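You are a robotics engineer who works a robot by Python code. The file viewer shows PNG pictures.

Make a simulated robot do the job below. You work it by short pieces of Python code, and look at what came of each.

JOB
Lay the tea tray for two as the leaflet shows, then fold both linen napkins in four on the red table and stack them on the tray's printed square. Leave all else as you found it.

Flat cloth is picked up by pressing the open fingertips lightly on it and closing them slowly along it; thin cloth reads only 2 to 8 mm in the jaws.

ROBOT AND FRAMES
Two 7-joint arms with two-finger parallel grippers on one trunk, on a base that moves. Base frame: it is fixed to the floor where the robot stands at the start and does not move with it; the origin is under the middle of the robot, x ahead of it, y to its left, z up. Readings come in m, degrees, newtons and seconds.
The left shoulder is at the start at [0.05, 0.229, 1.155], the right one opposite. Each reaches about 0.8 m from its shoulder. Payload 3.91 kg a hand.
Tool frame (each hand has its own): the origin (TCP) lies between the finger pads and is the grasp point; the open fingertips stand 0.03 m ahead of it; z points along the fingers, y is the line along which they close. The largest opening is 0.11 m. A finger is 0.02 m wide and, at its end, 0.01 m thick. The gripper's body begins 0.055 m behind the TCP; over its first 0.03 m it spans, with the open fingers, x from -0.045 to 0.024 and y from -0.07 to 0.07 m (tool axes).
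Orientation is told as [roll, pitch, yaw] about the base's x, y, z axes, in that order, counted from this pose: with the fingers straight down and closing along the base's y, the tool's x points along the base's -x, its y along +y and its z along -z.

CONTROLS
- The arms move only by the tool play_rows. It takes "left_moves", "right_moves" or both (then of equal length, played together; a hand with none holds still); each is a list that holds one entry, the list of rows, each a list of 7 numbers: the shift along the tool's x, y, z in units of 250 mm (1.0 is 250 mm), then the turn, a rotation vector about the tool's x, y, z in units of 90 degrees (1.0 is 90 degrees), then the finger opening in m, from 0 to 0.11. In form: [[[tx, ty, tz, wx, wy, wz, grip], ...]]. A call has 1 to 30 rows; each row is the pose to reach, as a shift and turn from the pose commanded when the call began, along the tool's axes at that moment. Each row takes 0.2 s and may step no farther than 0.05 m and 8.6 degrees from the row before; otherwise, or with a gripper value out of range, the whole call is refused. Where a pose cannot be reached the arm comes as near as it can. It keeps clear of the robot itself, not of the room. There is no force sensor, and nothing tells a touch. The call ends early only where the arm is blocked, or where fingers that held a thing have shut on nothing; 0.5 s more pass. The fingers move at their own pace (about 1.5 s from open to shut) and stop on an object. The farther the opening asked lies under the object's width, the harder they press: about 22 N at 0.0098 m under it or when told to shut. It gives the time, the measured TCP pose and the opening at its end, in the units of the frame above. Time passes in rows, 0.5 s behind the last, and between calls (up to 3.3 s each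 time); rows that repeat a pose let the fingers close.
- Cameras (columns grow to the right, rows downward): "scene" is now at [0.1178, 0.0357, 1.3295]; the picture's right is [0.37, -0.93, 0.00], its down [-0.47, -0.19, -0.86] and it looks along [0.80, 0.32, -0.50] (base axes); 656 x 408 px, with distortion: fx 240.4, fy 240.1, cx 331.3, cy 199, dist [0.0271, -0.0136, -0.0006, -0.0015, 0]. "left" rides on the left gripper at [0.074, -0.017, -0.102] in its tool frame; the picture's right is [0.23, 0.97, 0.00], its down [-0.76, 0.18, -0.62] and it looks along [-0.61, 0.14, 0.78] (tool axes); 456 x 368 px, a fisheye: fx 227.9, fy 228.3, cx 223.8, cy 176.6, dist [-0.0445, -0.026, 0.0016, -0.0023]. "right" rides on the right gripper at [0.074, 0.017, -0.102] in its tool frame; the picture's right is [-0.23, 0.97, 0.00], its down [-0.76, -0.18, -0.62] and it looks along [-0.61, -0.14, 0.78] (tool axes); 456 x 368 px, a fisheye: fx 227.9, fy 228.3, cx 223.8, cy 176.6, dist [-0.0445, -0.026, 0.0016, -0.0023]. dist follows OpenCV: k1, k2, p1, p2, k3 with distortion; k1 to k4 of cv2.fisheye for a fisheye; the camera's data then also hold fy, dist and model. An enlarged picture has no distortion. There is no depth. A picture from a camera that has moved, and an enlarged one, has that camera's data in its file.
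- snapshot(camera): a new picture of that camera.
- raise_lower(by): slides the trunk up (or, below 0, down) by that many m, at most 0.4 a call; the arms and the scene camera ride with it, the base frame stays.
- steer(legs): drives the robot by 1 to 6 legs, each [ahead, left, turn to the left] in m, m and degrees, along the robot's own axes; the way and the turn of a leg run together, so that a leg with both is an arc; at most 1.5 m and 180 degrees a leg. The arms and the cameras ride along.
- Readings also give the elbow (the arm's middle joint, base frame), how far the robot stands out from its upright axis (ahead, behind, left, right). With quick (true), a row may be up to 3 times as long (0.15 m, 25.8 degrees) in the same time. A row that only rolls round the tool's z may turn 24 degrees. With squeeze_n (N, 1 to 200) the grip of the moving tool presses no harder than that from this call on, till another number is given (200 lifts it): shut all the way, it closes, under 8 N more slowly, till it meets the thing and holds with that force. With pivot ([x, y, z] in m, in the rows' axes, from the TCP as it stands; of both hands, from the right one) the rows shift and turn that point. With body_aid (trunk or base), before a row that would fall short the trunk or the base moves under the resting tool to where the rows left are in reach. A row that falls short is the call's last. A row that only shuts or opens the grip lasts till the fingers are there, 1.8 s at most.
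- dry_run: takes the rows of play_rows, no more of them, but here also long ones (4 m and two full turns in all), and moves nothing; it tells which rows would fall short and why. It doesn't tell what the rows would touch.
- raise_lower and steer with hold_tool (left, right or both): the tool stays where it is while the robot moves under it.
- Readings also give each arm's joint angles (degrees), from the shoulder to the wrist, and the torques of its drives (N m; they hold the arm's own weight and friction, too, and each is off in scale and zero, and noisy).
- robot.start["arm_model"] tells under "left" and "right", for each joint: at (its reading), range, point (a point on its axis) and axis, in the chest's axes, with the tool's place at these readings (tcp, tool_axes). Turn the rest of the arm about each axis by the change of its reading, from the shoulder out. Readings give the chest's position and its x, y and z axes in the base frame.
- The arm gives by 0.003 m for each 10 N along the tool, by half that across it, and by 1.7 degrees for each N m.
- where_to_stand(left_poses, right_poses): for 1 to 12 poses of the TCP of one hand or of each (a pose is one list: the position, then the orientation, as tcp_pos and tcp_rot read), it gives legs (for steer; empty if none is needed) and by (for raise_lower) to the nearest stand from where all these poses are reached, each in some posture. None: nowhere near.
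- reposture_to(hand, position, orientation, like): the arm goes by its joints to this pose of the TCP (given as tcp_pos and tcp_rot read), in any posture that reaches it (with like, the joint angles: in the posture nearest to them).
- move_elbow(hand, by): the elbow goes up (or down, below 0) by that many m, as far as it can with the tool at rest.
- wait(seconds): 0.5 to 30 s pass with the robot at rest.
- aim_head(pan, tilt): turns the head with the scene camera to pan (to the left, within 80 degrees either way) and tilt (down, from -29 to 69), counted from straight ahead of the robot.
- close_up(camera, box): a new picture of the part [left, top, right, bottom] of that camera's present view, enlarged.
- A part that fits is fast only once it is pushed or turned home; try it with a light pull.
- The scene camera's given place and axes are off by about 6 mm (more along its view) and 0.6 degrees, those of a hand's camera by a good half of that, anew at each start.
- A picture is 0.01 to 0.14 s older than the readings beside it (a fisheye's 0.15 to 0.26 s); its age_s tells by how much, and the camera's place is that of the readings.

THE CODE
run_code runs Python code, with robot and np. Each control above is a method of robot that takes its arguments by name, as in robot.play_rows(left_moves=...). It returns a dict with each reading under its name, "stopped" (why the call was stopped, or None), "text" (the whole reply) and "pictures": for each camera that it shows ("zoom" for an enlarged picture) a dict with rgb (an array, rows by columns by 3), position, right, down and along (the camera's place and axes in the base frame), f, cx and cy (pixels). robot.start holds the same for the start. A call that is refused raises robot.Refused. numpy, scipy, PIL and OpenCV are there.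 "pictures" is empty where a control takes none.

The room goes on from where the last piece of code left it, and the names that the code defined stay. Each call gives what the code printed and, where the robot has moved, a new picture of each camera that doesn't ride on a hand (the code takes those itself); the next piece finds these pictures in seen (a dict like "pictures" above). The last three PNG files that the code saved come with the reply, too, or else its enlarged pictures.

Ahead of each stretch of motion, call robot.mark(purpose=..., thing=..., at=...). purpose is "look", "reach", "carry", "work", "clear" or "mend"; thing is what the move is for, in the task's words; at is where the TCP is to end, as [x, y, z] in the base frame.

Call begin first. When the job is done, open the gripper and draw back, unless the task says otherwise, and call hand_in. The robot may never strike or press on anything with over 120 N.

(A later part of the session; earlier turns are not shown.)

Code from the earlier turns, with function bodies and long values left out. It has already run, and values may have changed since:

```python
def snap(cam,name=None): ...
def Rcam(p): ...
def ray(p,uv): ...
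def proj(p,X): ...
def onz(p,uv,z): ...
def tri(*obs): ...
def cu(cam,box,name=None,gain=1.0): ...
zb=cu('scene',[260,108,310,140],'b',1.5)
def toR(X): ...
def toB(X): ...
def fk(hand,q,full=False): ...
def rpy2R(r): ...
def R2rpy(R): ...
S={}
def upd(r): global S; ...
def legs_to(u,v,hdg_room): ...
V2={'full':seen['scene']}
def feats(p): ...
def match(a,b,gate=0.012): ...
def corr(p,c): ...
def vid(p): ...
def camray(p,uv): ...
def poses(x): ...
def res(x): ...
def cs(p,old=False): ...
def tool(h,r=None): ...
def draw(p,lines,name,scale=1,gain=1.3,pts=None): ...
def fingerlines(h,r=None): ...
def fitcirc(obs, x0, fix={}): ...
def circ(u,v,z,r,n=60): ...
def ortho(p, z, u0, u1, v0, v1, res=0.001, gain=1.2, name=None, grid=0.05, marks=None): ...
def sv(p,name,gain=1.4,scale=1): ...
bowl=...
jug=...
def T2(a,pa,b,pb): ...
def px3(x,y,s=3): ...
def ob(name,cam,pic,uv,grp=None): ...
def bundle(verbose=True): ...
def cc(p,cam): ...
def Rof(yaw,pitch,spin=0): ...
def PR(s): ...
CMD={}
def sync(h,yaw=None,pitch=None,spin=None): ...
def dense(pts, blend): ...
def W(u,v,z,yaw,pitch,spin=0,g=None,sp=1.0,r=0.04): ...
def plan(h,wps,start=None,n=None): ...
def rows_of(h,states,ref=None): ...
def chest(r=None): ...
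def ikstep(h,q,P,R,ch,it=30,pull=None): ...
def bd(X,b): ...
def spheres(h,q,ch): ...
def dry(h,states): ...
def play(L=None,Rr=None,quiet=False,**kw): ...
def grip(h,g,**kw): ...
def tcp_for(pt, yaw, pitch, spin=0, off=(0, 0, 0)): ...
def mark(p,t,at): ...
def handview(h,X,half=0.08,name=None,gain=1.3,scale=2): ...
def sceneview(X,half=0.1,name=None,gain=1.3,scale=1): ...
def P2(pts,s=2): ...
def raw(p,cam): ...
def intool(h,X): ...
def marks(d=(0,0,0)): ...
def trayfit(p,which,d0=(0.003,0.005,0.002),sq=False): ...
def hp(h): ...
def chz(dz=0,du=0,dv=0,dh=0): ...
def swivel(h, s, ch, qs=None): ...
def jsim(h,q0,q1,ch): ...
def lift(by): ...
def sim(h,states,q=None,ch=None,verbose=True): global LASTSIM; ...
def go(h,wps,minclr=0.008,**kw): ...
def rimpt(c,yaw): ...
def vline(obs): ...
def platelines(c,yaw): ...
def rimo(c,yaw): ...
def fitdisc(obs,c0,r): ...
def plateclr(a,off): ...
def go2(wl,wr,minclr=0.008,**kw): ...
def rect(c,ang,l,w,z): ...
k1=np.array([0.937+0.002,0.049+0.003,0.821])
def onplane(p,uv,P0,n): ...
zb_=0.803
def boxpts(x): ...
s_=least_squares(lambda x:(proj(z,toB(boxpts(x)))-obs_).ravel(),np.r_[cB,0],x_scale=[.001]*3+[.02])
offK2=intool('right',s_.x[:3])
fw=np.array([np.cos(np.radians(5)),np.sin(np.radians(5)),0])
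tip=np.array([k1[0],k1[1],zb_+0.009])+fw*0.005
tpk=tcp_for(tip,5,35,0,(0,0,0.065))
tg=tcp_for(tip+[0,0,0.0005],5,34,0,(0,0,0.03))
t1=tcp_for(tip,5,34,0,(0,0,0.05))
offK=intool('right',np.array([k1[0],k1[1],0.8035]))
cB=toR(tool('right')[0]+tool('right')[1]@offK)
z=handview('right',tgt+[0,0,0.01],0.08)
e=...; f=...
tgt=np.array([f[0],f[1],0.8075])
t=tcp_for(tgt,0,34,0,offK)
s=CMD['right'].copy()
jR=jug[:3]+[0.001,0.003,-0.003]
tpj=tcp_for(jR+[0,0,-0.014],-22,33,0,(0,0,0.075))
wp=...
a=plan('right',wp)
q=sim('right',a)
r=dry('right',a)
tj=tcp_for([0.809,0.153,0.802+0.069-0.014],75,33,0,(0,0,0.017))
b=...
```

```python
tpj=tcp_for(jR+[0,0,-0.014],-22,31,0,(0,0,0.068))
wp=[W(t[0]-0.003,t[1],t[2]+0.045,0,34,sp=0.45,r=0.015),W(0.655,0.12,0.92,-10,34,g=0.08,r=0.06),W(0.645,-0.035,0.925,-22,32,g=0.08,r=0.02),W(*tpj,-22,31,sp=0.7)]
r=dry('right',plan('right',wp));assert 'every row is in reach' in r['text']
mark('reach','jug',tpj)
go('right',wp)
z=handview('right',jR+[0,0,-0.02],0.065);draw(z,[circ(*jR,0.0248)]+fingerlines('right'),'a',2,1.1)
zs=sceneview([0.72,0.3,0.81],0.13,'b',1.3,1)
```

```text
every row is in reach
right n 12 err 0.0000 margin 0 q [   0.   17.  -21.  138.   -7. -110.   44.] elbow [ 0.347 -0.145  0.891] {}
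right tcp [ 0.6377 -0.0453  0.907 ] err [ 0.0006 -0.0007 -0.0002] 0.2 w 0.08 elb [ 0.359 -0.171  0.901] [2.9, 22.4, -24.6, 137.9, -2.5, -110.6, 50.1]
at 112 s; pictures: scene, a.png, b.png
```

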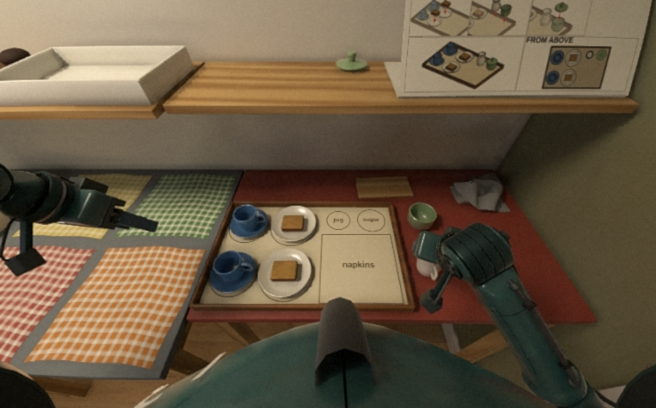

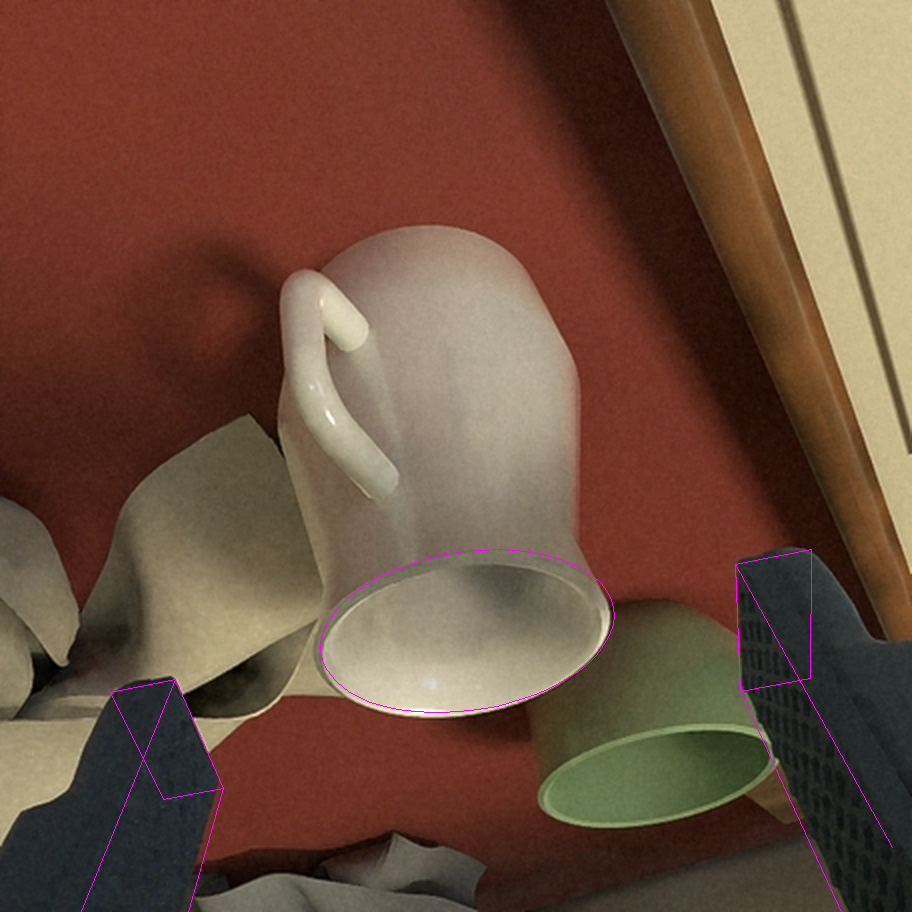

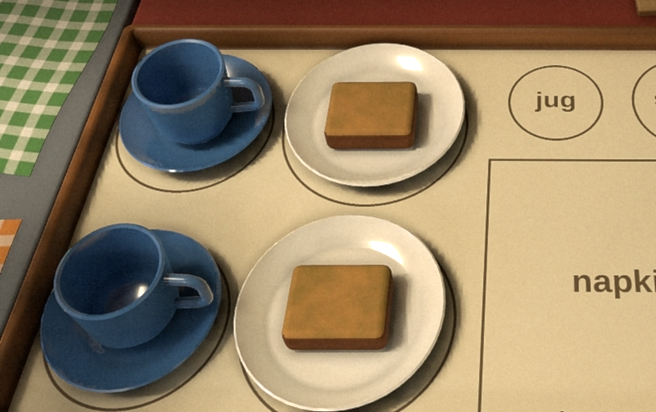

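```python
f,e=fitcirc([(z,P2([(314,652),(500,550),(613,615),(435,717),(370,582),(580,565),(345,695),(560,679)]))],[*jR,0.0248],{3:0.0248});print(f,e)
hd=toR(onz(z,px3(312,392,2),f[2]-0.016));hang=np.degrees(np.arctan2(hd[1]-f[1],hd[0]-f[0]))%360;print(hd,hang)
print('foot',fitcirc([(z,P2([(370,237),(430,225),(490,240)]))],[f[0],f[1],0.795,0.02],{0:f[0],1:f[1],3:0.02}))
cJ=f[:3].copy();ax=cJ+[0,0,-0.012]
tg=tcp_for(ax,-22,31,0,(0,0,0.019));t1=tcp_for(ax,-22,31,0,(0,0,0.05))
mark('reach','jug',tg)
go('right',[W(*t1,-22,31,sp=0.5,r=0.01),W(*tg,-22,31,sp=0.35)])
s=CMD['right'].copy();s[6]=0.0
r=play(Rr=[s]*3,squeeze_n=16);assert 0.044<r['right_gripper_width']<0.058
offJ=intool('right',cJ);offJ[1]=0
yj=-22+(270-hang);print(yj)
tgt=np.array([0.809,0.154,0.802+0.069]);t=tcp_for(tgt+[0,0,0.014],yj,31,0,offJ)
wp=[W(tg[0],tg[1],tg[2]+0.04,-22,31,sp=0.45,r=0.015),W(0.69,0.08,tg[2]+0.042,30,31,r=0.04),W(t[0]-0.05,t[1]-0.02,t[2]+0.003,yj-12,31,r=0.03),W(*t,yj,31,sp=0.6)]
sim('right',plan('right',wp));r=dry('right',plan('right',wp))
```

```text
[ 0.667  -0.0571  0.8645  0.0248] 0.37
[ 0.6224 -0.0515  0.8485] 172.8675334630025
foot (array([ 0.667 , -0.0571,  0.7927,  0.02  ]), 0.32)
right n 4 err 0.0000 margin 6 q [   1.   24.  -24.  131.   -2. -101.   51.] elbow [ 0.349 -0.178  0.903] {}
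right tcp [ 0.6582 -0.054   0.8682] err [ 0.0003 -0.0005 -0.0006] 0.2 w 0.08 elb [ 0.349 -0.177  0.902] [0.7, 23.4, -23.5, 130.4, -2.2, -101.0, 50.4]
right tcp [ 0.6581 -0.054   0.8682] err [ 0.0002 -0.0006 -0.0006] 0.3 w 0.0493 elb [ 0.348 -0.178  0.902] [0.6, 23.4, -23.5, 130.4, -2.3, -101.0, 50.4]
75.1324665369975
right n 17 err 0.0000 margin 7 q [ 43.  13. -40.  81.  55. -82. -36.] elbow [ 0.545 -0.119  0.977] {('wrist', 'shelf'): (0.001, 16)}
every row is in reach
at 115 s; pictures: scene
```

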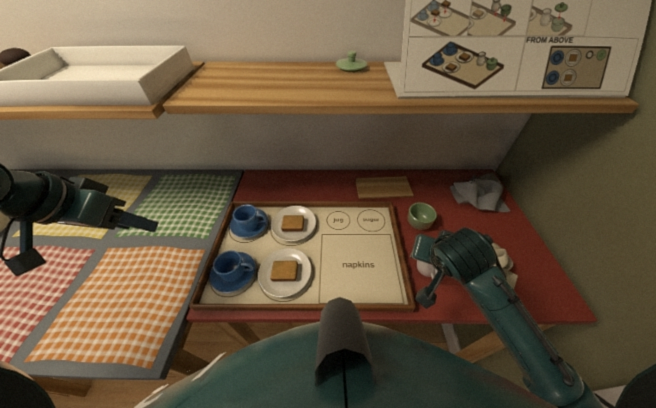

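```python
yj=70;tgt=np.array([0.809,0.154,0.802+0.0705]);t=tcp_for(tgt+[0,0,0.008],yj,31,0,offJ)
wp=[W(tg[0],tg[1],tg[2]+0.04,-22,31,sp=0.45,r=0.015),W(0.68,0.08,tg[2]+0.042,30,31,r=0.04),W(t[0]-0.06,t[1]-0.02,t[2]+0.004,yj-14,31,r=0.03),W(*t,yj,31,sp=0.6)]
mark('carry','jug',t)
go('right',wp,minclr=0.005)
cH=toR(tool('right')[0]+tool('right')[1]@offJ)
d,sc=trayfit(hp('right'),['jug','sug','plF'],(0.0,0.004,-0.004),sq=True);print(d,sc)
z=handview('right',cH+[0,0,-0.04],0.075);draw(z,[circ(*cH,0.0248),circ(cH[0],cH[1],cH[2]-0.0715,0.02)]+marks(d),'a',2,1.1)
zs=sceneview([0.8,0.12,0.95],0.2,'b',1.3,1)
```

```text
right n 16 err 0.0000 margin 7 q [ 41.  13. -40.  83.  51. -81. -30.] elbow [ 0.539 -0.12   0.971] {('wrist', 'shelf'): (0.009, 15)}
right tcp [0.8069 0.1449 0.8842] err [ 0.0011 -0.0003  0.    ] 0.2 w 0.0493 elb [ 0.539 -0.12   0.972] [41.3, 13.3, -39.9, 83.0, 51.6, -80.9, -30.2]
[ 0.0023  0.0029 -0.0034] 0.074
at 119 s; pictures: scene, a.png, b.png
```

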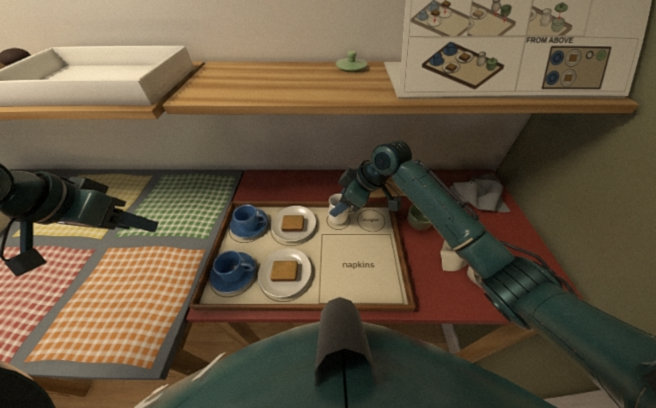

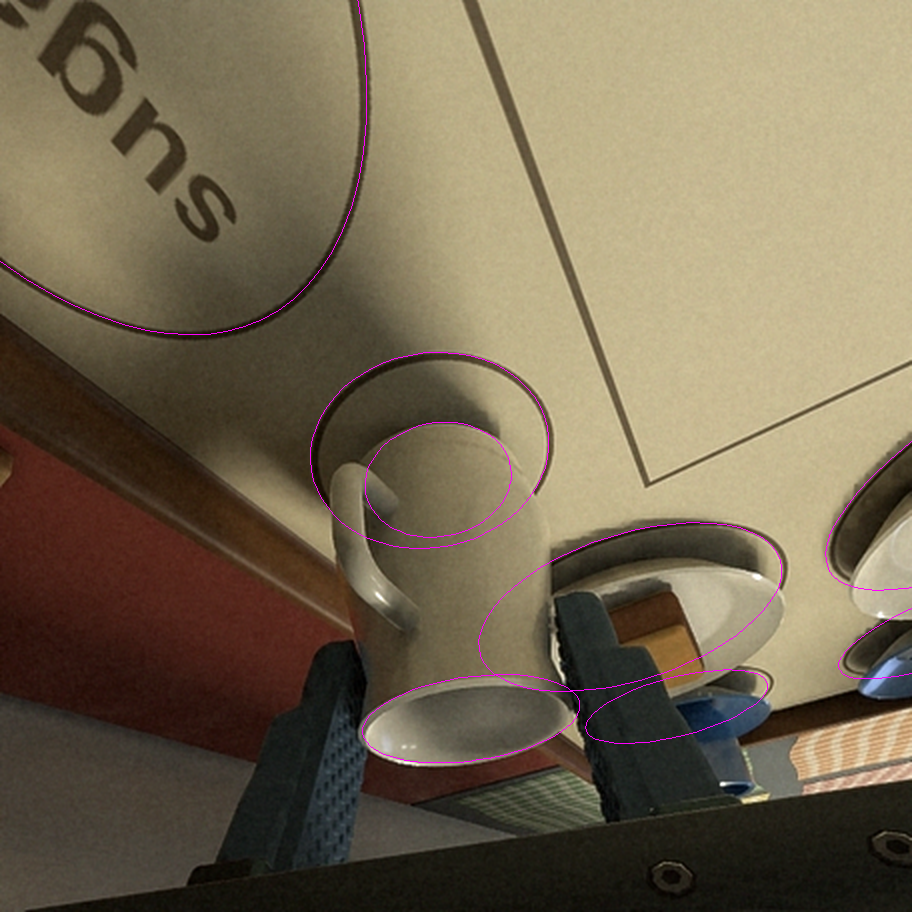

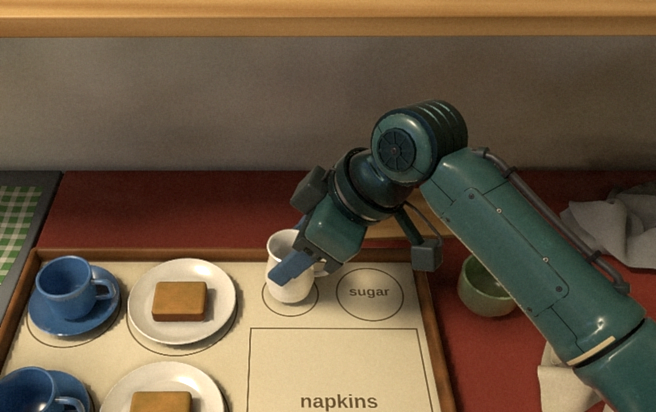

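```python
tgt=np.array([0.811,0.1535,0.8026+0.0712]);t=tcp_for(tgt,yj,31,0,offJ)
mark('carry','jug',t)
go('right',[W(*t,yj,31,sp=0.12)],minclr=0.005)
s=CMD['right'].copy();s[6]=0.076;play(Rr=[s]*2)
bR=bowl[:3]+[0.002,0.002,-0.003]
yb=62;tpb=tcp_for(bR+[0,0,-0.012],yb,36,0,(0,0,0.072))
back=np.array([-np.cos(np.radians(yj)),-np.sin(np.radians(yj)),0])
wp=[W(*(t+back*0.075+[0,0,0.012]),yj,35,sp=0.5,r=0.02),W(0.78,-0.05,0.893,yb,36,g=0.095,r=0.03),W(*tpb,yb,36,sp=0.7)]
mark('reach','sugar bowl',tpb)
go('right',wp,minclr=0.005)
z=handview('right',bR+[0,0,-0.015],0.07);draw(z,[circ(*bR,0.0351)]+fingerlines('right'),'a',2,1.2)
zs=sceneview([0.78,0.15,0.81],0.13,'b',1.3,1)
```

```text
right n 2 err 0.0000 margin 35 q [ 41.  13. -40.  82.  51. -80. -31.] elbow [ 0.538 -0.119  0.97 ] {('wrist', 'shelf'): (0.012, 0)}
right tcp [0.8084 0.1441 0.8764] err [ 0.0006 -0.0006 -0.0011] 0.1 w 0.0493 elb [ 0.537 -0.12   0.97 ] [40.9, 13.2, -40.0, 81.9, 51.4, -79.9, -31.1]
right tcp [0.8085 0.144  0.8765] err [ 0.0007 -0.0007 -0.001 ] 0.0 w 0.0762 elb [ 0.538 -0.12   0.97 ] [40.9, 13.2, -40.0, 81.9, 51.4, -79.8, -31.1]
right n 10 err 0.0000 margin 35 q [ 25.  42. -17.  90.  73. -79. -48.] elbow [ 0.444 -0.265  0.986] {('wrist', 'shelf'): (0.015, 0)}
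right tcp [ 0.7868 -0.1107  0.8869] err [ 0.0006 -0.0008 -0.0005] 0.0 w 0.0935 elb [ 0.444 -0.266  0.988] [25.2, 42.5, -18.0, 90.3, 73.5, -78.2, -47.9]
at 123 s; pictures: scene, a.png, b.png
```

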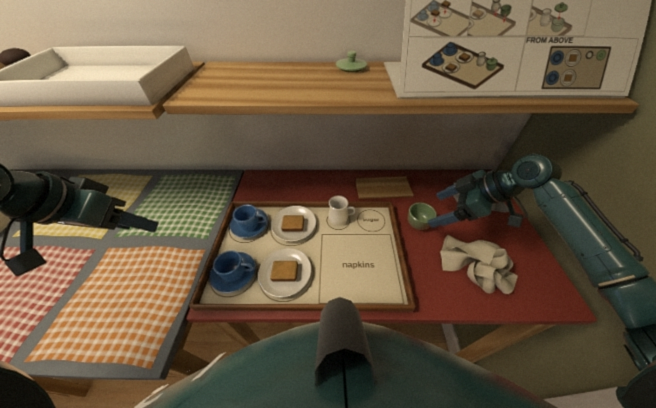

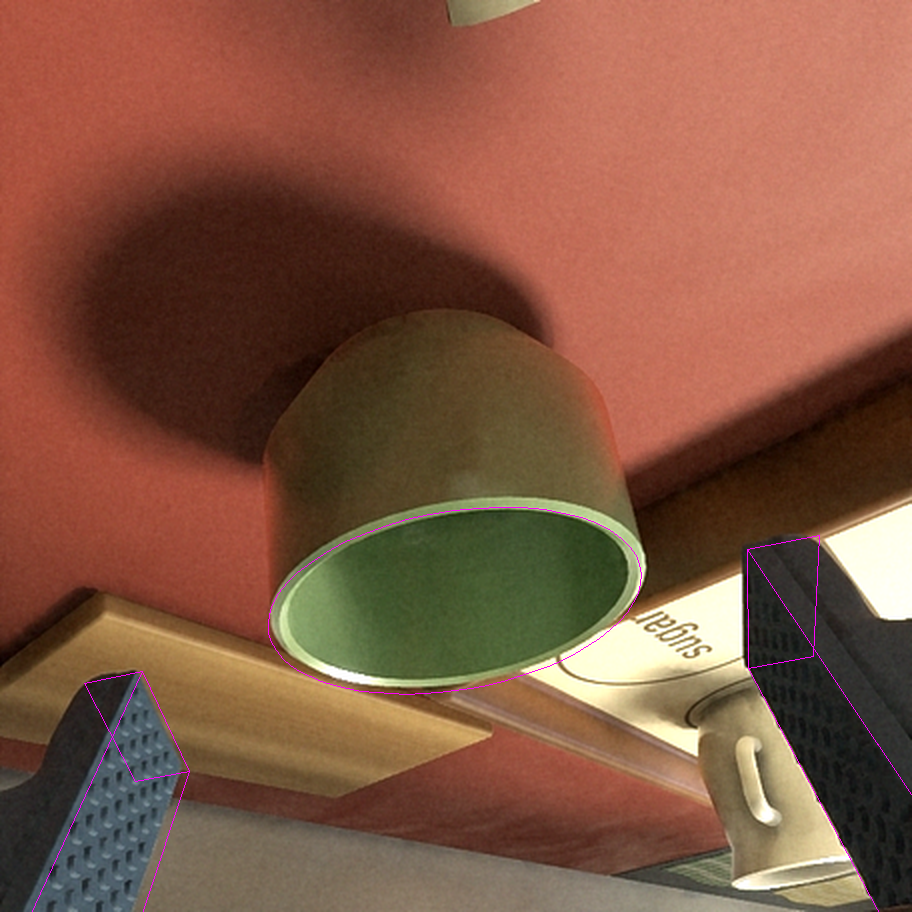

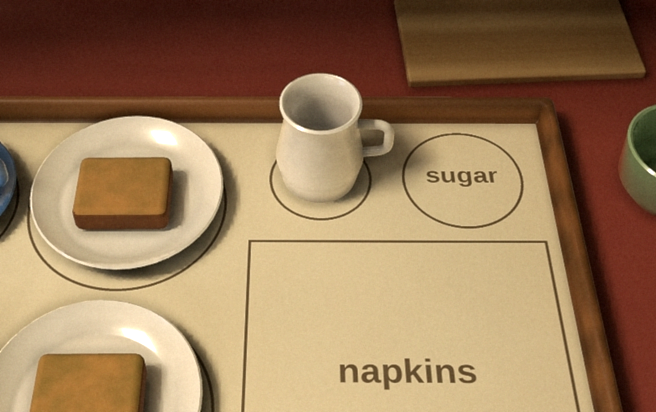

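```python
f,e=fitcirc([(z,P2([(271,617),(500,497),(646,567),(410,688),(340,535),(600,516),(305,667),(590,635)]))],[*bR,0.0351],{3:0.0351});print(f,e)
cB=f[:3].copy();ax=cB+[0,0,-0.011]
tg=tcp_for(ax,yb,36,0,(0,0,0.019));t1=tcp_for(ax,yb,36,0,(0,0,0.05))
mark('reach','sugar bowl',tg)
go('right',[W(*t1,yb,36,sp=0.5,r=0.01),W(*tg,yb,36,sp=0.35)])
s=CMD['right'].copy();s[6]=0.0
r=play(Rr=[s]*3,squeeze_n=18);assert 0.065<r['right_gripper_width']<0.073
offB=intool('right',cB);offB[1]=0
tgt=np.array([0.8105,0.0605,0.8026+0.047]);t=tcp_for(tgt+[0,0,0.018],yb-7,36,0,offB)
mark('carry','sugar bowl',t)
go('right',[W(tg[0],tg[1],tg[2]+0.04,yb,36,sp=0.45,r=0.012),W(t[0],t[1]-0.004,tg[2]+0.04,yb-7,36,sp=0.7,r=0.008),W(*t,yb-7,36,sp=0.4)])
cH=toR(tool('right')[0]+tool('right')[1]@offB)
d,sc=trayfit(hp('right'),['jug','sug','plF'],(0.002,0.003,-0.0034),sq=True);print(d,sc)
z=handview('right',cH+[0,0,-0.03],0.075);draw(z,[circ(*cH,0.0351),circ(cH[0],cH[1],cH[2]-0.047,0.02)]+marks(d),'a',2,1.1)
```

```text
[ 0.8053 -0.0726  0.8398  0.0351] 0.34
right n 4 err 0.0000 margin 38 q [ 26.  37. -22.  85.  69. -74. -50.] elbow [ 0.454 -0.242  0.972] {}
right tcp [ 0.8004 -0.0825  0.8437] err [ 0.0004 -0.0001 -0.0004] 0.1 w 0.0935 elb [ 0.454 -0.242  0.972] [26.0, 37.0, -22.0, 84.5, 69.1, -73.5, -49.9]
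right tcp [ 0.8003 -0.0825  0.8438] err [ 0.0003 -0.     -0.0003] 0.1 w 0.0683 elb [ 0.454 -0.242  0.972] [26.0, 37.0, -22.0, 84.5, 69.1, -73.5, -49.9]
right n 8 err 0.0000 margin 38 q [ 30.  25. -31.  94.  51. -74. -23.] elbow [ 0.486 -0.183  0.953] {}
right tcp [0.8041 0.0515 0.8704] err [-0.      0.0001 -0.0012] 0.1 w 0.0683 elb [ 0.485 -0.181  0.95 ] [30.1, 24.6, -30.9, 93.8, 50.5, -74.2, -23.4]
[-0.001   0.0046 -0.007 ] 0.07
at 128 s; pictures: scene, a.png
```

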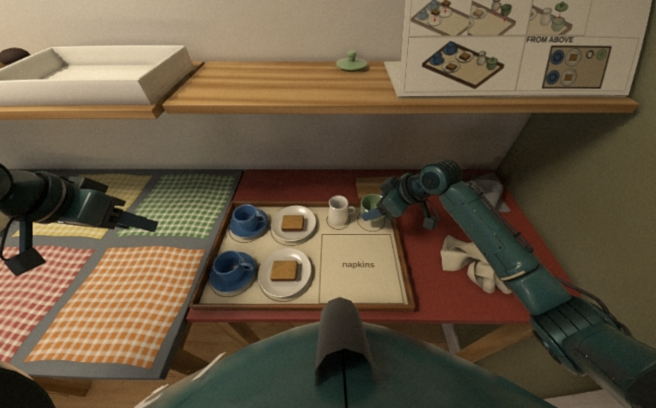

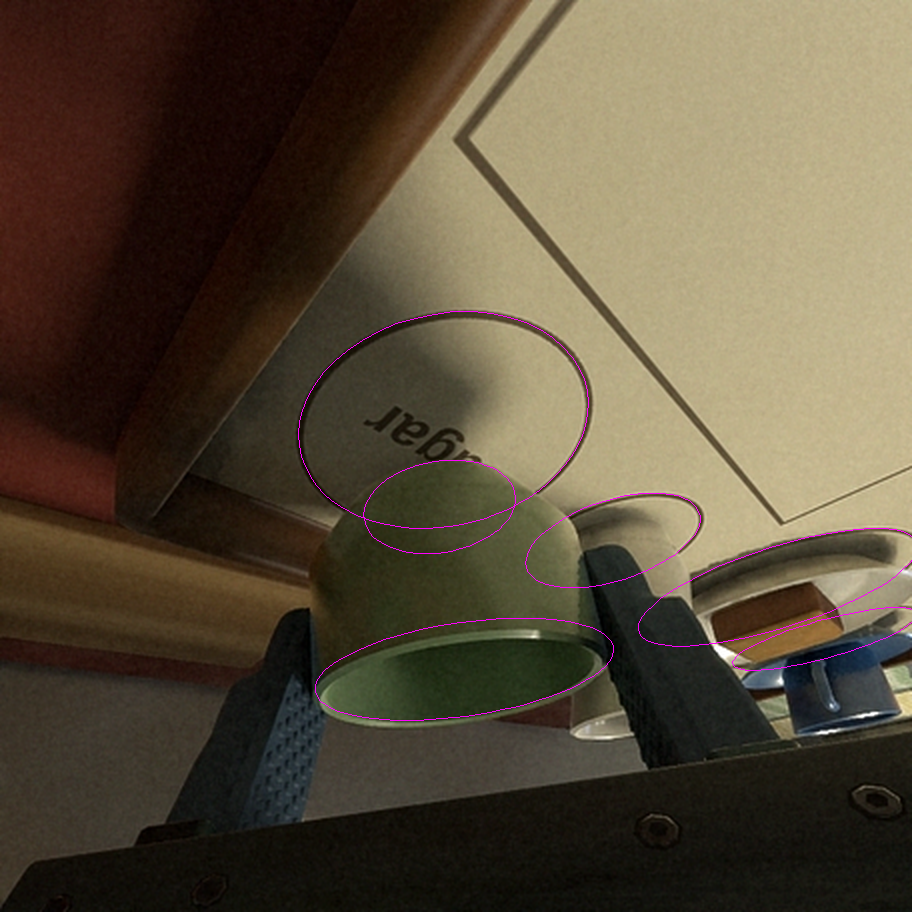

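```python
yb2=yb-7;tgt=np.array([0.8085,0.0615,0.7995+0.047]);t=tcp_for(tgt,yb2,36,0,offB)
mark('carry','sugar bowl',t)
go('right',[W(t[0],t[1],t[2]+0.008,yb2,36,sp=0.3,r=0.004),W(*t,yb2,36,sp=0.12)])
s=CMD['right'].copy();s[6]=0.084;play(Rr=[s]*2)
tb=tcp_for(tgt,yb2,36,0,offB+[0,0,0.06])
wr=[W(*tb,yb2,36,sp=0.5,r=0.02),W(0.72,-0.08,0.96,30,32,g=0.06)]
kn=np.array([0.9955+0.001,0.1214+0.007,1.1698+0.002])  # knob top
tpl=tcp_for(kn+[0,0,-0.007],-25,47,0,(0,0,0.075))
wl=[W(0.70,0.45,1.22,-25,45,0,g=0.045,r=0.08),W(0.86,0.2,1.235,-25,47,0,g=0.045,r=0.05),W(*tpl,-25,47,sp=0.7)]
mark('reach','lid',tpl)
go2(wl,wr)
z=handview('left',kn+[0,0,-0.015],0.06);draw(z,[circ(*kn,0.009),circ(kn[0],kn[1],kn[2]-0.0233,0.0365)]+fingerlines('left'),'a',2,1.2)
zs=sceneview([0.78,0.15,0.81],0.13,'b',1.3,1)
```

```text
right n 3 err 0.0001 margin 42 q [ 29.  24. -31.  92.  50. -72. -25.] elbow [ 0.479 -0.179  0.945] {}
right tcp [0.8032 0.052  0.8512] err [ 0.001  -0.0004  0.0007] 0.2 w 0.0683 elb [ 0.48  -0.18   0.946] [28.7, 24.3, -31.4, 92.0, 50.0, -71.4, -25.0]
right tcp [0.8027 0.0519 0.8497] err [ 0.0006 -0.0005 -0.0008] 0.2 w 0.0843 elb [ 0.479 -0.179  0.945] [28.5, 24.3, -31.4, 91.9, 49.9, -71.2, -25.1]
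left n 17 err 0.1710 margin 0 q [-66. 147.  81.  77.  82. -50.  40.] elbow [0.572 0.55  1.297] {}
Traceback (most recent call last):
  File "code71", line 11, in <module>
    go2(wl,wr)
    ~~~^^^^^^^
  File "code56", line 4, in go2
    sim(h,x);assert LASTSIM[0]<0.002 and LASTSIM[2]>=minclr,'unsafe plan'
                    ^^^^^^^^^^^^^^^^^^^^^^^^^^^^^^^^^^^^^^^
AssertionError: unsafe plan
at 130 s; pictures: scene
```

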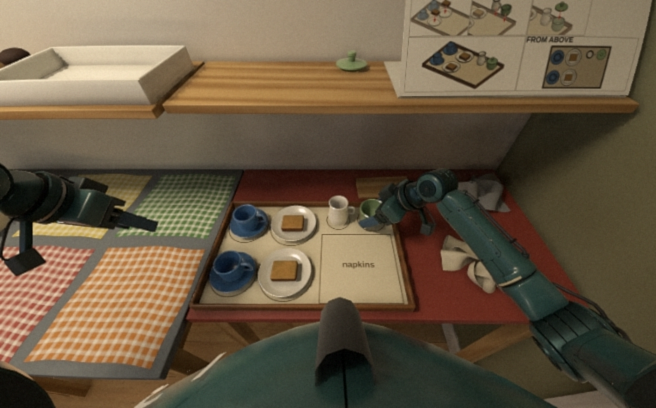

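```python
for v1 in[(0.72,0.32,1.02,-15,45),(0.73,0.27,1.0,-10,48),(0.74,0.25,1.04,-20,50)]:
    wl=[W(*v1,5,g=0.045,r=0.08),W(0.74,0.22,1.23,-20,55,0,g=0.045,r=0.06),W(0.88,0.17,1.235,-25,49,0,g=0.045,r=0.05),W(*tpl,-25,47,sp=0.7)]
    a=plan('left',wl);sim('left',a);dry('left',a)
```

```text
left n 17 err 0.1710 margin 0 q [-66. 147.  81.  77.  82. -50.  40.] elbow [0.572 0.55  1.297] {}
left hand would fall short: row 12, 13, 14, 15, 16, 17 (row 12: joint 2 at its end (1 is at the shoulder); short by 0.019 m and 1.0 degrees; another posture of the arm reaches the last pose; with body_aid the robot looks for a place from which the rows are in reach)
left n 18 err 0.0001 margin 5 q [ 85.  -2. -42.  58.  40. -81.  17.] elbow [0.634 0.376 1.179] {}
left hand would fall short: row 13, 14, 15, 16, 17, 18 (row 13: joint 2 at its end (1 is at the shoulder); short by 0.019 m and 1.0 degrees; another posture of the arm reaches the last pose; with body_aid the robot looks for a place from which the rows are in reach)
left n 18 err 0.1710 margin 0 q [-66. 147.  81.  77.  82. -50.  40.] elbow [0.572 0.55  1.297] {}
left hand would fall short: row 13, 14, 15, 16, 17, 18 (row 13: joint 1, 2 at its end (1 is at the shoulder); short by 0.023 m and 1.0 degrees; another posture of the arm reaches the last pose; with body_aid the robot looks for a place from which the rows are in reach)
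at 130 s; pictures: scene
```

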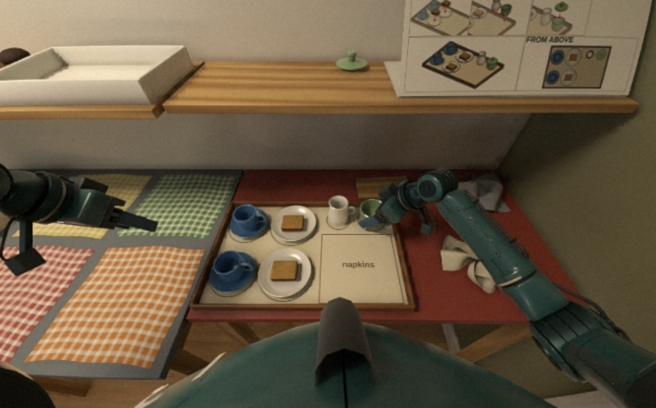

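```python
ch=chest()
for via in([0.76,0.30,1.25,-22,48,0],[0.80,0.27,1.26,-24,48,0]):
    q1,e=ikstep('left',[85,40,-65,105,60,-85,25],*PR(via),ch);print(via,q1.round(0),e)
    jsim('left',S['left_joint angles'],q1,ch)
    a=plan('left',[W(0.89,0.175,1.235,-25,48,0,g=0.045,r=0.05),W(*tpl,-25,47,sp=0.7)],start=[*via,0.05]);sim('left',a,q=q1)
```

```text
[0.76, 0.3, 1.25, -22, 48, 0] [ 91.  42. -53. 115.  71. -92.  45.] 2.4506201319650555e-05
    [0.66 0.54 1.  ] [ 0.38 -0.18 -0.91] [0.32 0.7  1.12]
    [0.69 0.51 1.02] [ 0.45 -0.26 -0.85] [0.35 0.69 1.08]
    [0.73 0.47 1.06] [ 0.51 -0.33 -0.8 ] [0.41 0.67 1.07]
    [0.75 0.41 1.11] [ 0.55 -0.38 -0.75] [0.47 0.65 1.08]
    [0.77 0.35 1.18] [ 0.6  -0.36 -0.71] [0.53 0.62 1.13]
    [0.76 0.3  1.25] [ 0.69 -0.28 -0.67] [0.56 0.59 1.21]
dev 0.045 {('tcp', 'shelf'): (-0.026, np.float64(0.7)), ('tcp', 'dish'): (0.027, np.float64(0.55)), ('body', 'shelf'): (0.041, np.float64(0.55)), ('body', 'dish'): (0.04, np.float64(0.65))}
left n 8 err 0.0000 margin 24 q [ 95.   6. -64.  58.  60. -72.  25.] elbow [0.632 0.41  1.223] {}
[0.8, 0.27, 1.26, -24, 48, 0] [ 93.  34. -55. 104.  68. -89.  40.] 3.6532932745166526e-06
    [0.66 0.54 1.  ] [ 0.38 -0.18 -0.91] [0.32 0.7  1.12]
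    [0.7  0.52 1.02] [ 0.46 -0.27 -0.85] [0.35 0.68 1.07]
    [0.74 0.47 1.05] [ 0.51 -0.36 -0.78] [0.41 0.66 1.05]
    [0.78 0.4  1.11] [ 0.54 -0.42 -0.73] [0.49 0.63 1.07]
    [0.8  0.33 1.18] [ 0.58 -0.4  -0.71] [0.55 0.6  1.13]
    [0.8  0.27 1.26] [ 0.68 -0.3  -0.67] [0.59 0.56 1.21]
dev 0.058 {('tcp', 'shelf'): (-0.06, np.float64(0.7)), ('body', 'shelf'): (0.011, np.float64(0.6)), ('tcp', 'dish'): (0.018, np.float64(0.55)), ('body', 'dish'): (0.013, np.float64(0.6)), ('housing', 'shelf'): (0.032, np.float64(0.55)), ('housing', 'dish'): (0.023, np.float64(0.65))}
left n 7 err 0.0000 margin 26 q [ 95.   6. -64.  58.  60. -72.  24.] elbow [0.633 0.41  1.222] {}
at 130 s; pictures: none, as the robot has not moved
```

```python
via=[0.685,0.33,1.225,-28,42,0]
q1,e=ikstep('left',[85,50,-65,125,70,-90,45],*PR(via),ch);print(via,q1.round(0),e)
jsim('left',S['left_joint angles'],q1,ch)
um=max(toR(ch[0]+ch[1]@(lambda p:p[0]+p[1]@[0,0,0.03])(fk('left',np.array(S['left_joint angles'])*(1-t_)+q1*t_)))[0] for t_ in np.linspace(0,1,21));print('tip max u',um)
assert um<0.755 and e<1e-3
mark('clear','sugar bowl',wr[-1]['s'])
go('right',wr)
P,R=PR(via);mark('reach','lid',tpl)
r=upd(robot.reposture_to(hand='left',position=[float(x) for x in P],orientation=[float(x) for x in R2rpy(R)],like=[float(x) for x in q1]))
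sync('left',*via[3:]);print(CMD['left'],S['left_joint angles'])
go('left',[W(0.88,0.19,1.235,-25,48,0,g=0.045,r=0.05),W(*tpl,-25,47,sp=0.7)])
z=handview('left',kn+[0,0,-0.015],0.06);draw(z,[circ(*kn,0.009),circ(kn[0],kn[1],kn[2]-0.0233,0.0365)]+fingerlines('left'),'a',2,1.2)
zs=sceneview([0.78,0.15,0.81],0.13,'b',1.3,1)
```

```text
[0.685, 0.33, 1.225, -28, 42, 0] [ 93.  55. -53. 128.  86. -91.  44.] 1.564827302149082e-05
    [0.66 0.54 1.  ] [ 0.38 -0.18 -0.91] [0.32 0.7  1.12]
    [0.68 0.5  1.03] [ 0.44 -0.28 -0.86] [0.35 0.69 1.09]
    [0.7  0.45 1.08] [ 0.47 -0.36 -0.8 ] [0.4  0.68 1.09]
    [0.71 0.4  1.13] [ 0.5  -0.4  -0.77] [0.45 0.67 1.11]
    [0.7  0.36 1.18] [ 0.53 -0.39 -0.75] [0.49 0.66 1.15]
    [0.69 0.33 1.22] [ 0.59 -0.31 -0.74] [0.51 0.64 1.21]
dev 0.033 {('tcp', 'shelf'): (0.03, np.float64(0.65))}
tip max u 0.7201820694064721
right n 8 err 0.0000 margin 20 q [ 17.  44. -12. 124.  52. -88.   6.] elbow [ 0.41  -0.275  0.979] {}
right tcp [ 0.7202 -0.0808  0.9597] err [ 0.0002 -0.0008 -0.0003] 0.4 w 0.0592 elb [ 0.409 -0.272  0.978] [16.1, 43.7, -11.2, 124.2, 51.4, -88.6, 5.4]
[  0.6856   0.3299   1.2247 -28.      42.       0.       0.05  ] [99.9, 57.2, -60.9, 127.4, 88.4, -85.7, 44.3]
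left n 10 err 0.0000 margin 18 q [ 99.   7. -73.  58.  68. -67.  27.] elbow [0.629 0.418 1.244] {}
left tcp [0.9464 0.1522 1.2164] err [-0.0004  0.0006  0.0005] 0.5 w 0.0445 elb [0.63  0.419 1.241] [98.3, 7.4, -72.0, 58.6, 66.2, -68.0, 26.6]
at 138 s; pictures: scene, a.png, b.png
```

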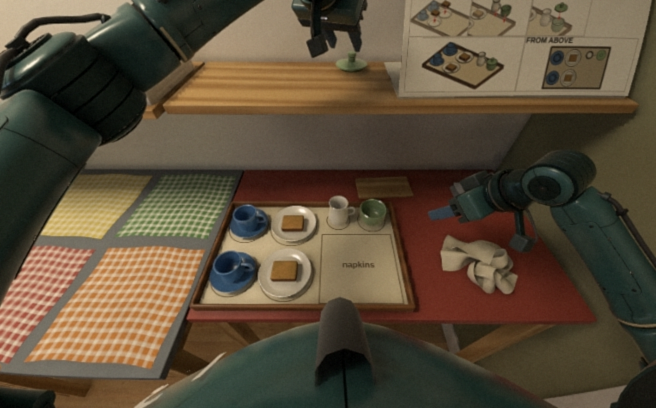

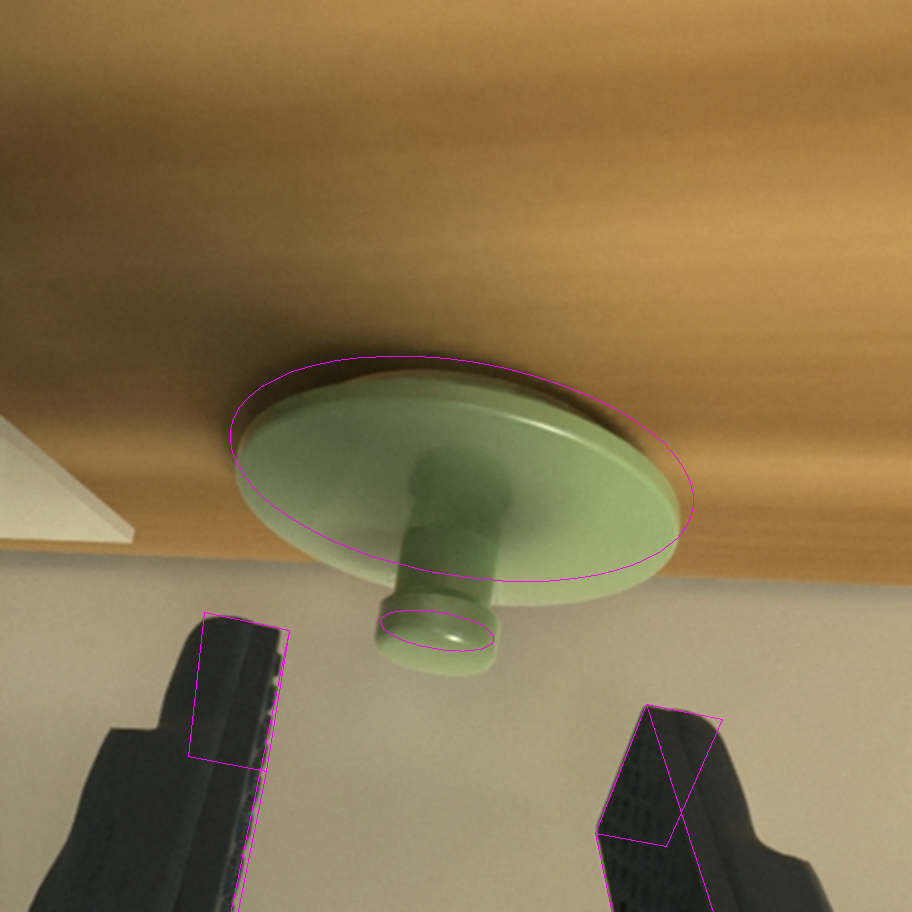

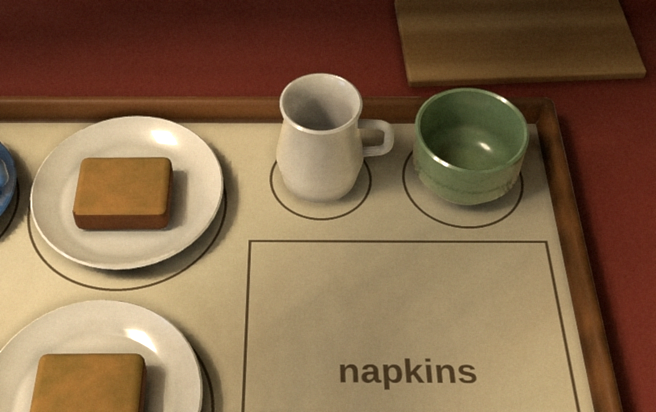

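```python
ptsL=P2([(236,474),(400,396),(530,420),(679,535),(540,605),(330,566),(640,591),(290,414)])
print(fitcirc([(cc(V2['sb'],'scene'),[(241,113),(412,114),(326,149),(290,76),(370,79),(270,140)]),(cc(zb,'scene'),[(352,164),(615,155),(430,134),(550,133),(540,183),(450,189)])],[1.0,0.12,1.15,0.036]))
for R_ in(0.0355,0.036,0.0365,0.037): print(fitcirc([(z,ptsL)],[kn[0],kn[1],1.15,R_],{3:R_}))
fl,e=fitcirc([(z,ptsL)],[kn[0],kn[1],1.15,0.036],{3:0.036})
print('knob',fitcirc([(z,P2([(376,640),(496,660),(455,675),(430,630),(400,663)]))],[fl[0],fl[1],1.175,0.009],{0:fl[0],1:fl[1]}))
print('under edge',fitcirc([(z,P2([(410,378),(300,396),(560,411)]))],[fl[0],fl[1],1.146,0.036],{0:fl[0],1:fl[1],3:0.036}))
print('plug',fitcirc([(z,P2([(420,369),(370,374),(500,381)]))],[fl[0],fl[1],1.14,0.03],{0:fl[0],1:fl[1],3:0.03}))
```

```text
(array([0.9981, 0.1266, 1.1432, 0.0359]), 0.31)
(array([0.9974, 0.1284, 1.1533, 0.0355]), 0.44)
(array([0.9998, 0.1276, 1.1523, 0.036 ]), 0.44)
(array([1.0021, 0.1268, 1.1512, 0.0365]), 0.45)
(array([1.0044, 0.126 , 1.1502, 0.037 ]), 0.46)
knob (array([0.9998, 0.1276, 1.1743, 0.01  ]), 0.24)
under edge (array([0.9998, 0.1276, 1.1496, 0.036 ]), 0.32)
plug (array([0.9998, 0.1276, 1.1445, 0.03  ]), 0.15)
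at 138 s; pictures: none, as the robot has not moved
```

```python
cL=np.array([0.9993,0.1277,1.1525]);hd=cL+[0,0,0.018]
tg=tcp_for(hd,-25,47,0,(0,0,0.022));t1=tcp_for(hd,-25,47,0,(0,0,0.05))
mark('reach','lid',tg)
go('left',[W(*t1,-25,47,sp=0.5,r=0.01),W(*tg,-25,47,sp=0.3)])
s=CMD['left'].copy();s[6]=0.0
r=play(L=[s]*3,squeeze_n=16);assert 0.013<r['left_gripper_width']<0.022
offL=intool('left',cL);offL[1]=0
tgt=np.array([0.811,0.066,0.857]);yl=-15;t=tcp_for(tgt+[0,0,0.03],yl,47,0,offL)
wp=[W(tg[0]-0.003,tg[1],tg[2]+0.03,-25,47,sp=0.45,r=0.015),W(0.71,0.16,tg[2]+0.03,-25,47,r=0.04),W(0.70,0.09,0.96,yl,47,r=0.05),W(t[0]-0.02,t[1],t[2]+0.01,yl,47,r=0.015),W(*t,yl,47,sp=0.6)]
a=plan('left',wp);sim('left',a);r=dry('left',a)
print(toR(tool('right')[0]),CMD['right'])
```

```text
left n 4 err 0.0000 margin 22 q [ 97.  -1. -72.  41.  67. -62.  18.] elbow [0.631 0.371 1.232] {}
left tcp [0.984  0.1345 1.1859] err [-0.0007 -0.      0.0004] 0.4 w 0.0445 elb [0.631 0.372 1.231] [96.5, -1.1, -71.7, 41.8, 66.2, -61.8, 18.5]
left tcp [0.9841 0.1347 1.1861] err [-0.0006  0.0002  0.0006] 0.4 w 0.0187 elb [0.631 0.372 1.231] [96.5, -1.2, -71.7, 41.7, 66.2, -61.8, 18.5]
left n 17 err 0.0001 margin 21 q [ 75.   4. -99.  88.  28. -70.  85.] elbow [0.623 0.399 1.107] {}
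every row is in reach
[ 0.7204 -0.0806  0.9595] [ 0.72 -0.08  0.96 30.   32.    0.    0.06]
at 141 s; pictures: scene
```

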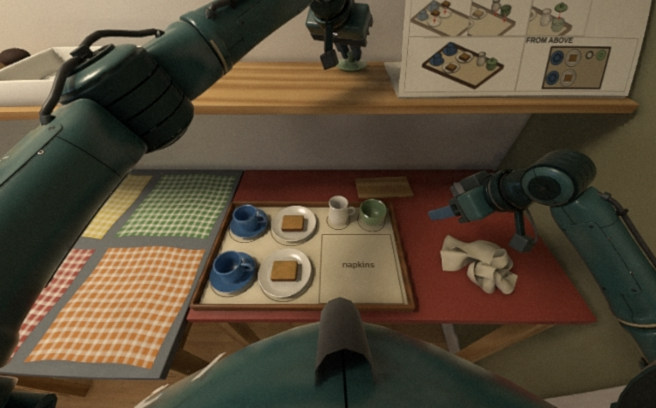

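```python
mark('carry','lid',t)
go('left',wp)
cH=toR(tool('left')[0]+tool('left')[1]@offL)
z=handview('left',cH+[0,0,-0.02],0.06);draw(z,[circ(*cH,0.036),circ(0.811,0.066,0.852,0.0351)],'a',2,1.3)
zR=handview('right',cH+[0,0,-0.02],0.07);draw(zR,[circ(0.808,0.0615,0.848,0.0351)],'c',2,1.3)
zs=sceneview(cH,0.06,'b',1.5,1)
```

```text
left n 17 err 0.0001 margin 21 q [ 75.   4. -99.  88.  28. -70.  85.] elbow [0.623 0.399 1.107] {}
left tcp [0.7953 0.0708 0.9205] err [ 0.0004  0.0005 -0.0002] 0.3 w 0.0187 elb [0.625 0.398 1.113] [76.4, 3.8, -100.1, 88.3, 28.5, -69.3, 85.6]
at 145 s; pictures: scene, a.png, c.png, b.png
```

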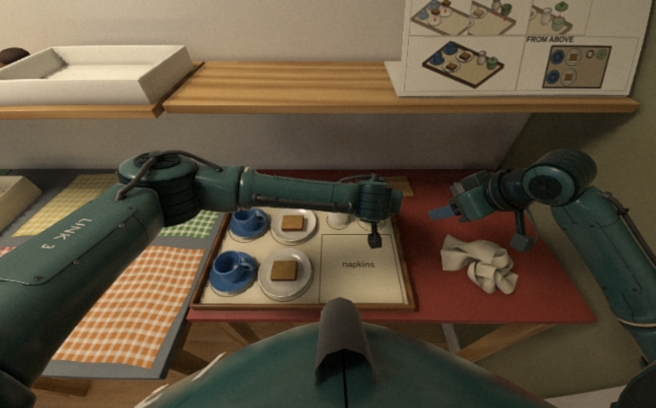

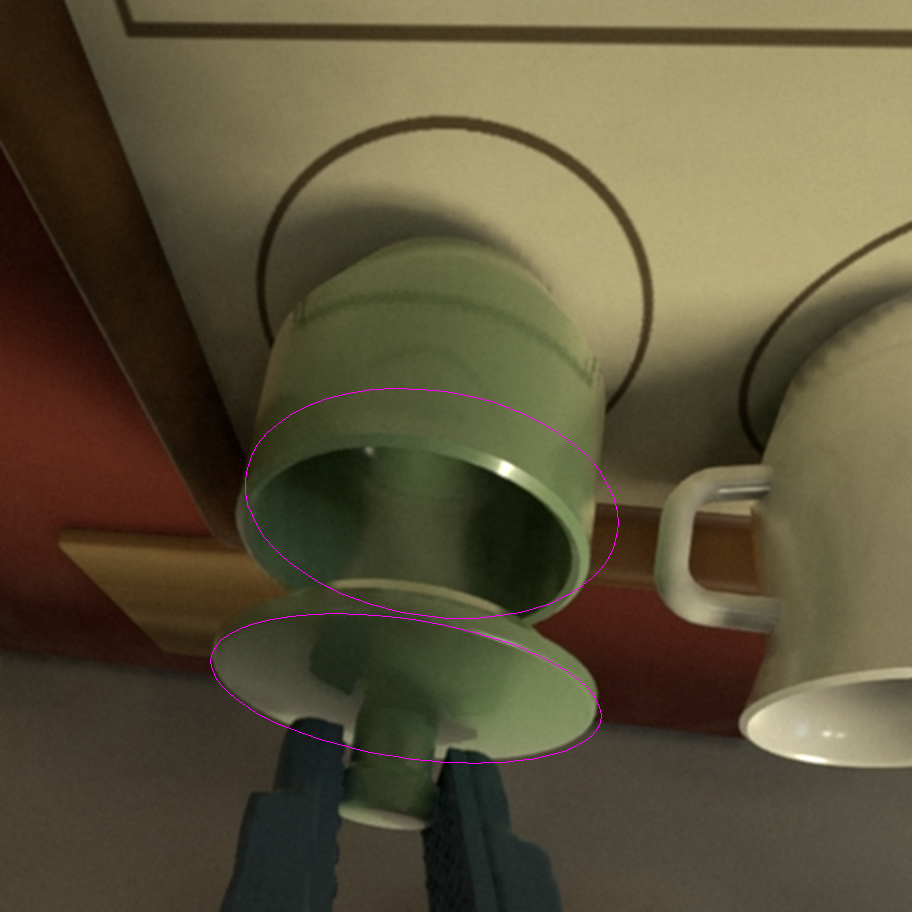

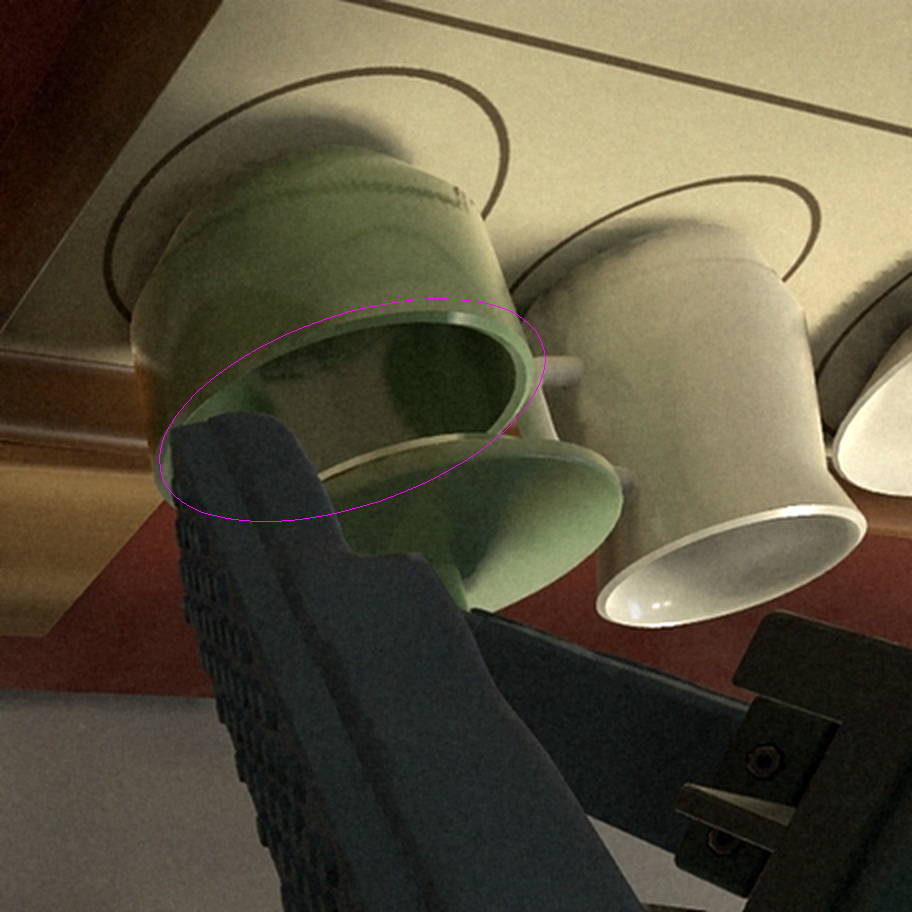

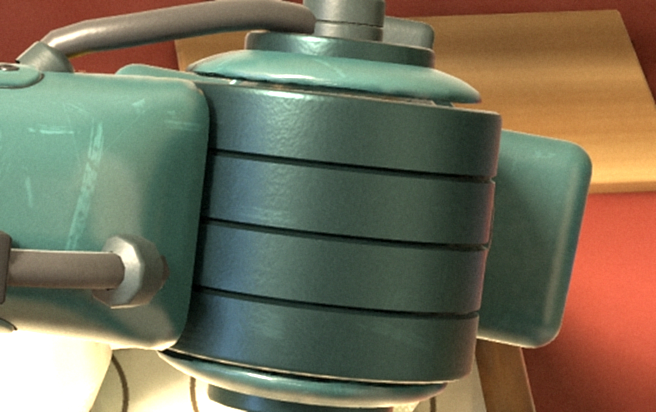

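```python
pts=P2([(236,517),(390,433),(590,560),(290,451),(520,466),(265,572),(560,612),(570,510)])
print(fitcirc([(z,pts)],[0.815,0.063,0.852,0.0351],{3:0.0351}))
d,sc=trayfit(hp('left'),['jug','sug'],(0.006,0.003,0.0),sq=True);print(d,sc)
print(fitcirc([(z,pts)],[0.815,0.063,0.852,0.0351],{2:0.806+d[2]+0.048}))
ptsl=P2([(212,662),(340,614),(597,712),(520,650),(260,708),(540,755)])
print(cH,fitcirc([(z,ptsl)],[*cH,0.036],{3:0.036}))
# from the right hand: bowl versus lid
print(fitcirc([(zR,P2([(440,311),(534,375),(300,335),(200,395),(505,430),(510,328)]))],[0.81,0.06,0.848,0.0351],{3:0.0351}))
print(fitcirc([(zR,P2([(622,500),(520,447),(400,466),(560,578),(590,462),(500,608)]))],[0.805,0.065,0.882,0.036],{3:0.036}))
```

```text
(array([0.8174, 0.0628, 0.8544, 0.0351]), 0.27)
[0.0064 0.0051 0.0021] 0.052
(array([0.8144, 0.0632, 0.8561, 0.0343]), 0.26)
[0.8114 0.0666 0.8868] (array([0.8138, 0.0661, 0.8856, 0.036 ]), 0.37)
(array([0.8121, 0.0632, 0.8469, 0.0351]), 0.14)
(array([0.8037, 0.0616, 0.8809, 0.036 ]), 0.23)
at 145 s; pictures: none, as the robot has not moved
```

```python
P_=toR(tool('left')[0]);t=P_+[0.0035,-0.0033,-0.0275]
mark('carry','lid',t)
go('left',[W(t[0],t[1],t[2]+0.013,yl,47,sp=0.3,r=0.004),W(*t,yl,47,sp=0.1)])
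cH=toR(tool('left')[0]+tool('left')[1]@offL)
z=handview('left',cH+[0,0,-0.01],0.055,'a',1.5)
zR=handview('right',cH+[0,0,-0.01],0.06,'c',1.5)
```

```text
left n 5 err 0.0001 margin 25 q [  74.    2. -102.   84.   26.  -66.   87.] elbow [0.621 0.391 1.098] {}
left tcp [0.7995 0.0684 0.8929] err [ 0.0007  0.0009 -0.0001] 0.3 w 0.0187 elb [0.621 0.392 1.096] [73.4, 2.6, -101.3, 84.4, 25.6, -66.6, 86.0]
at 146 s; pictures: scene, a.png, c.png
```

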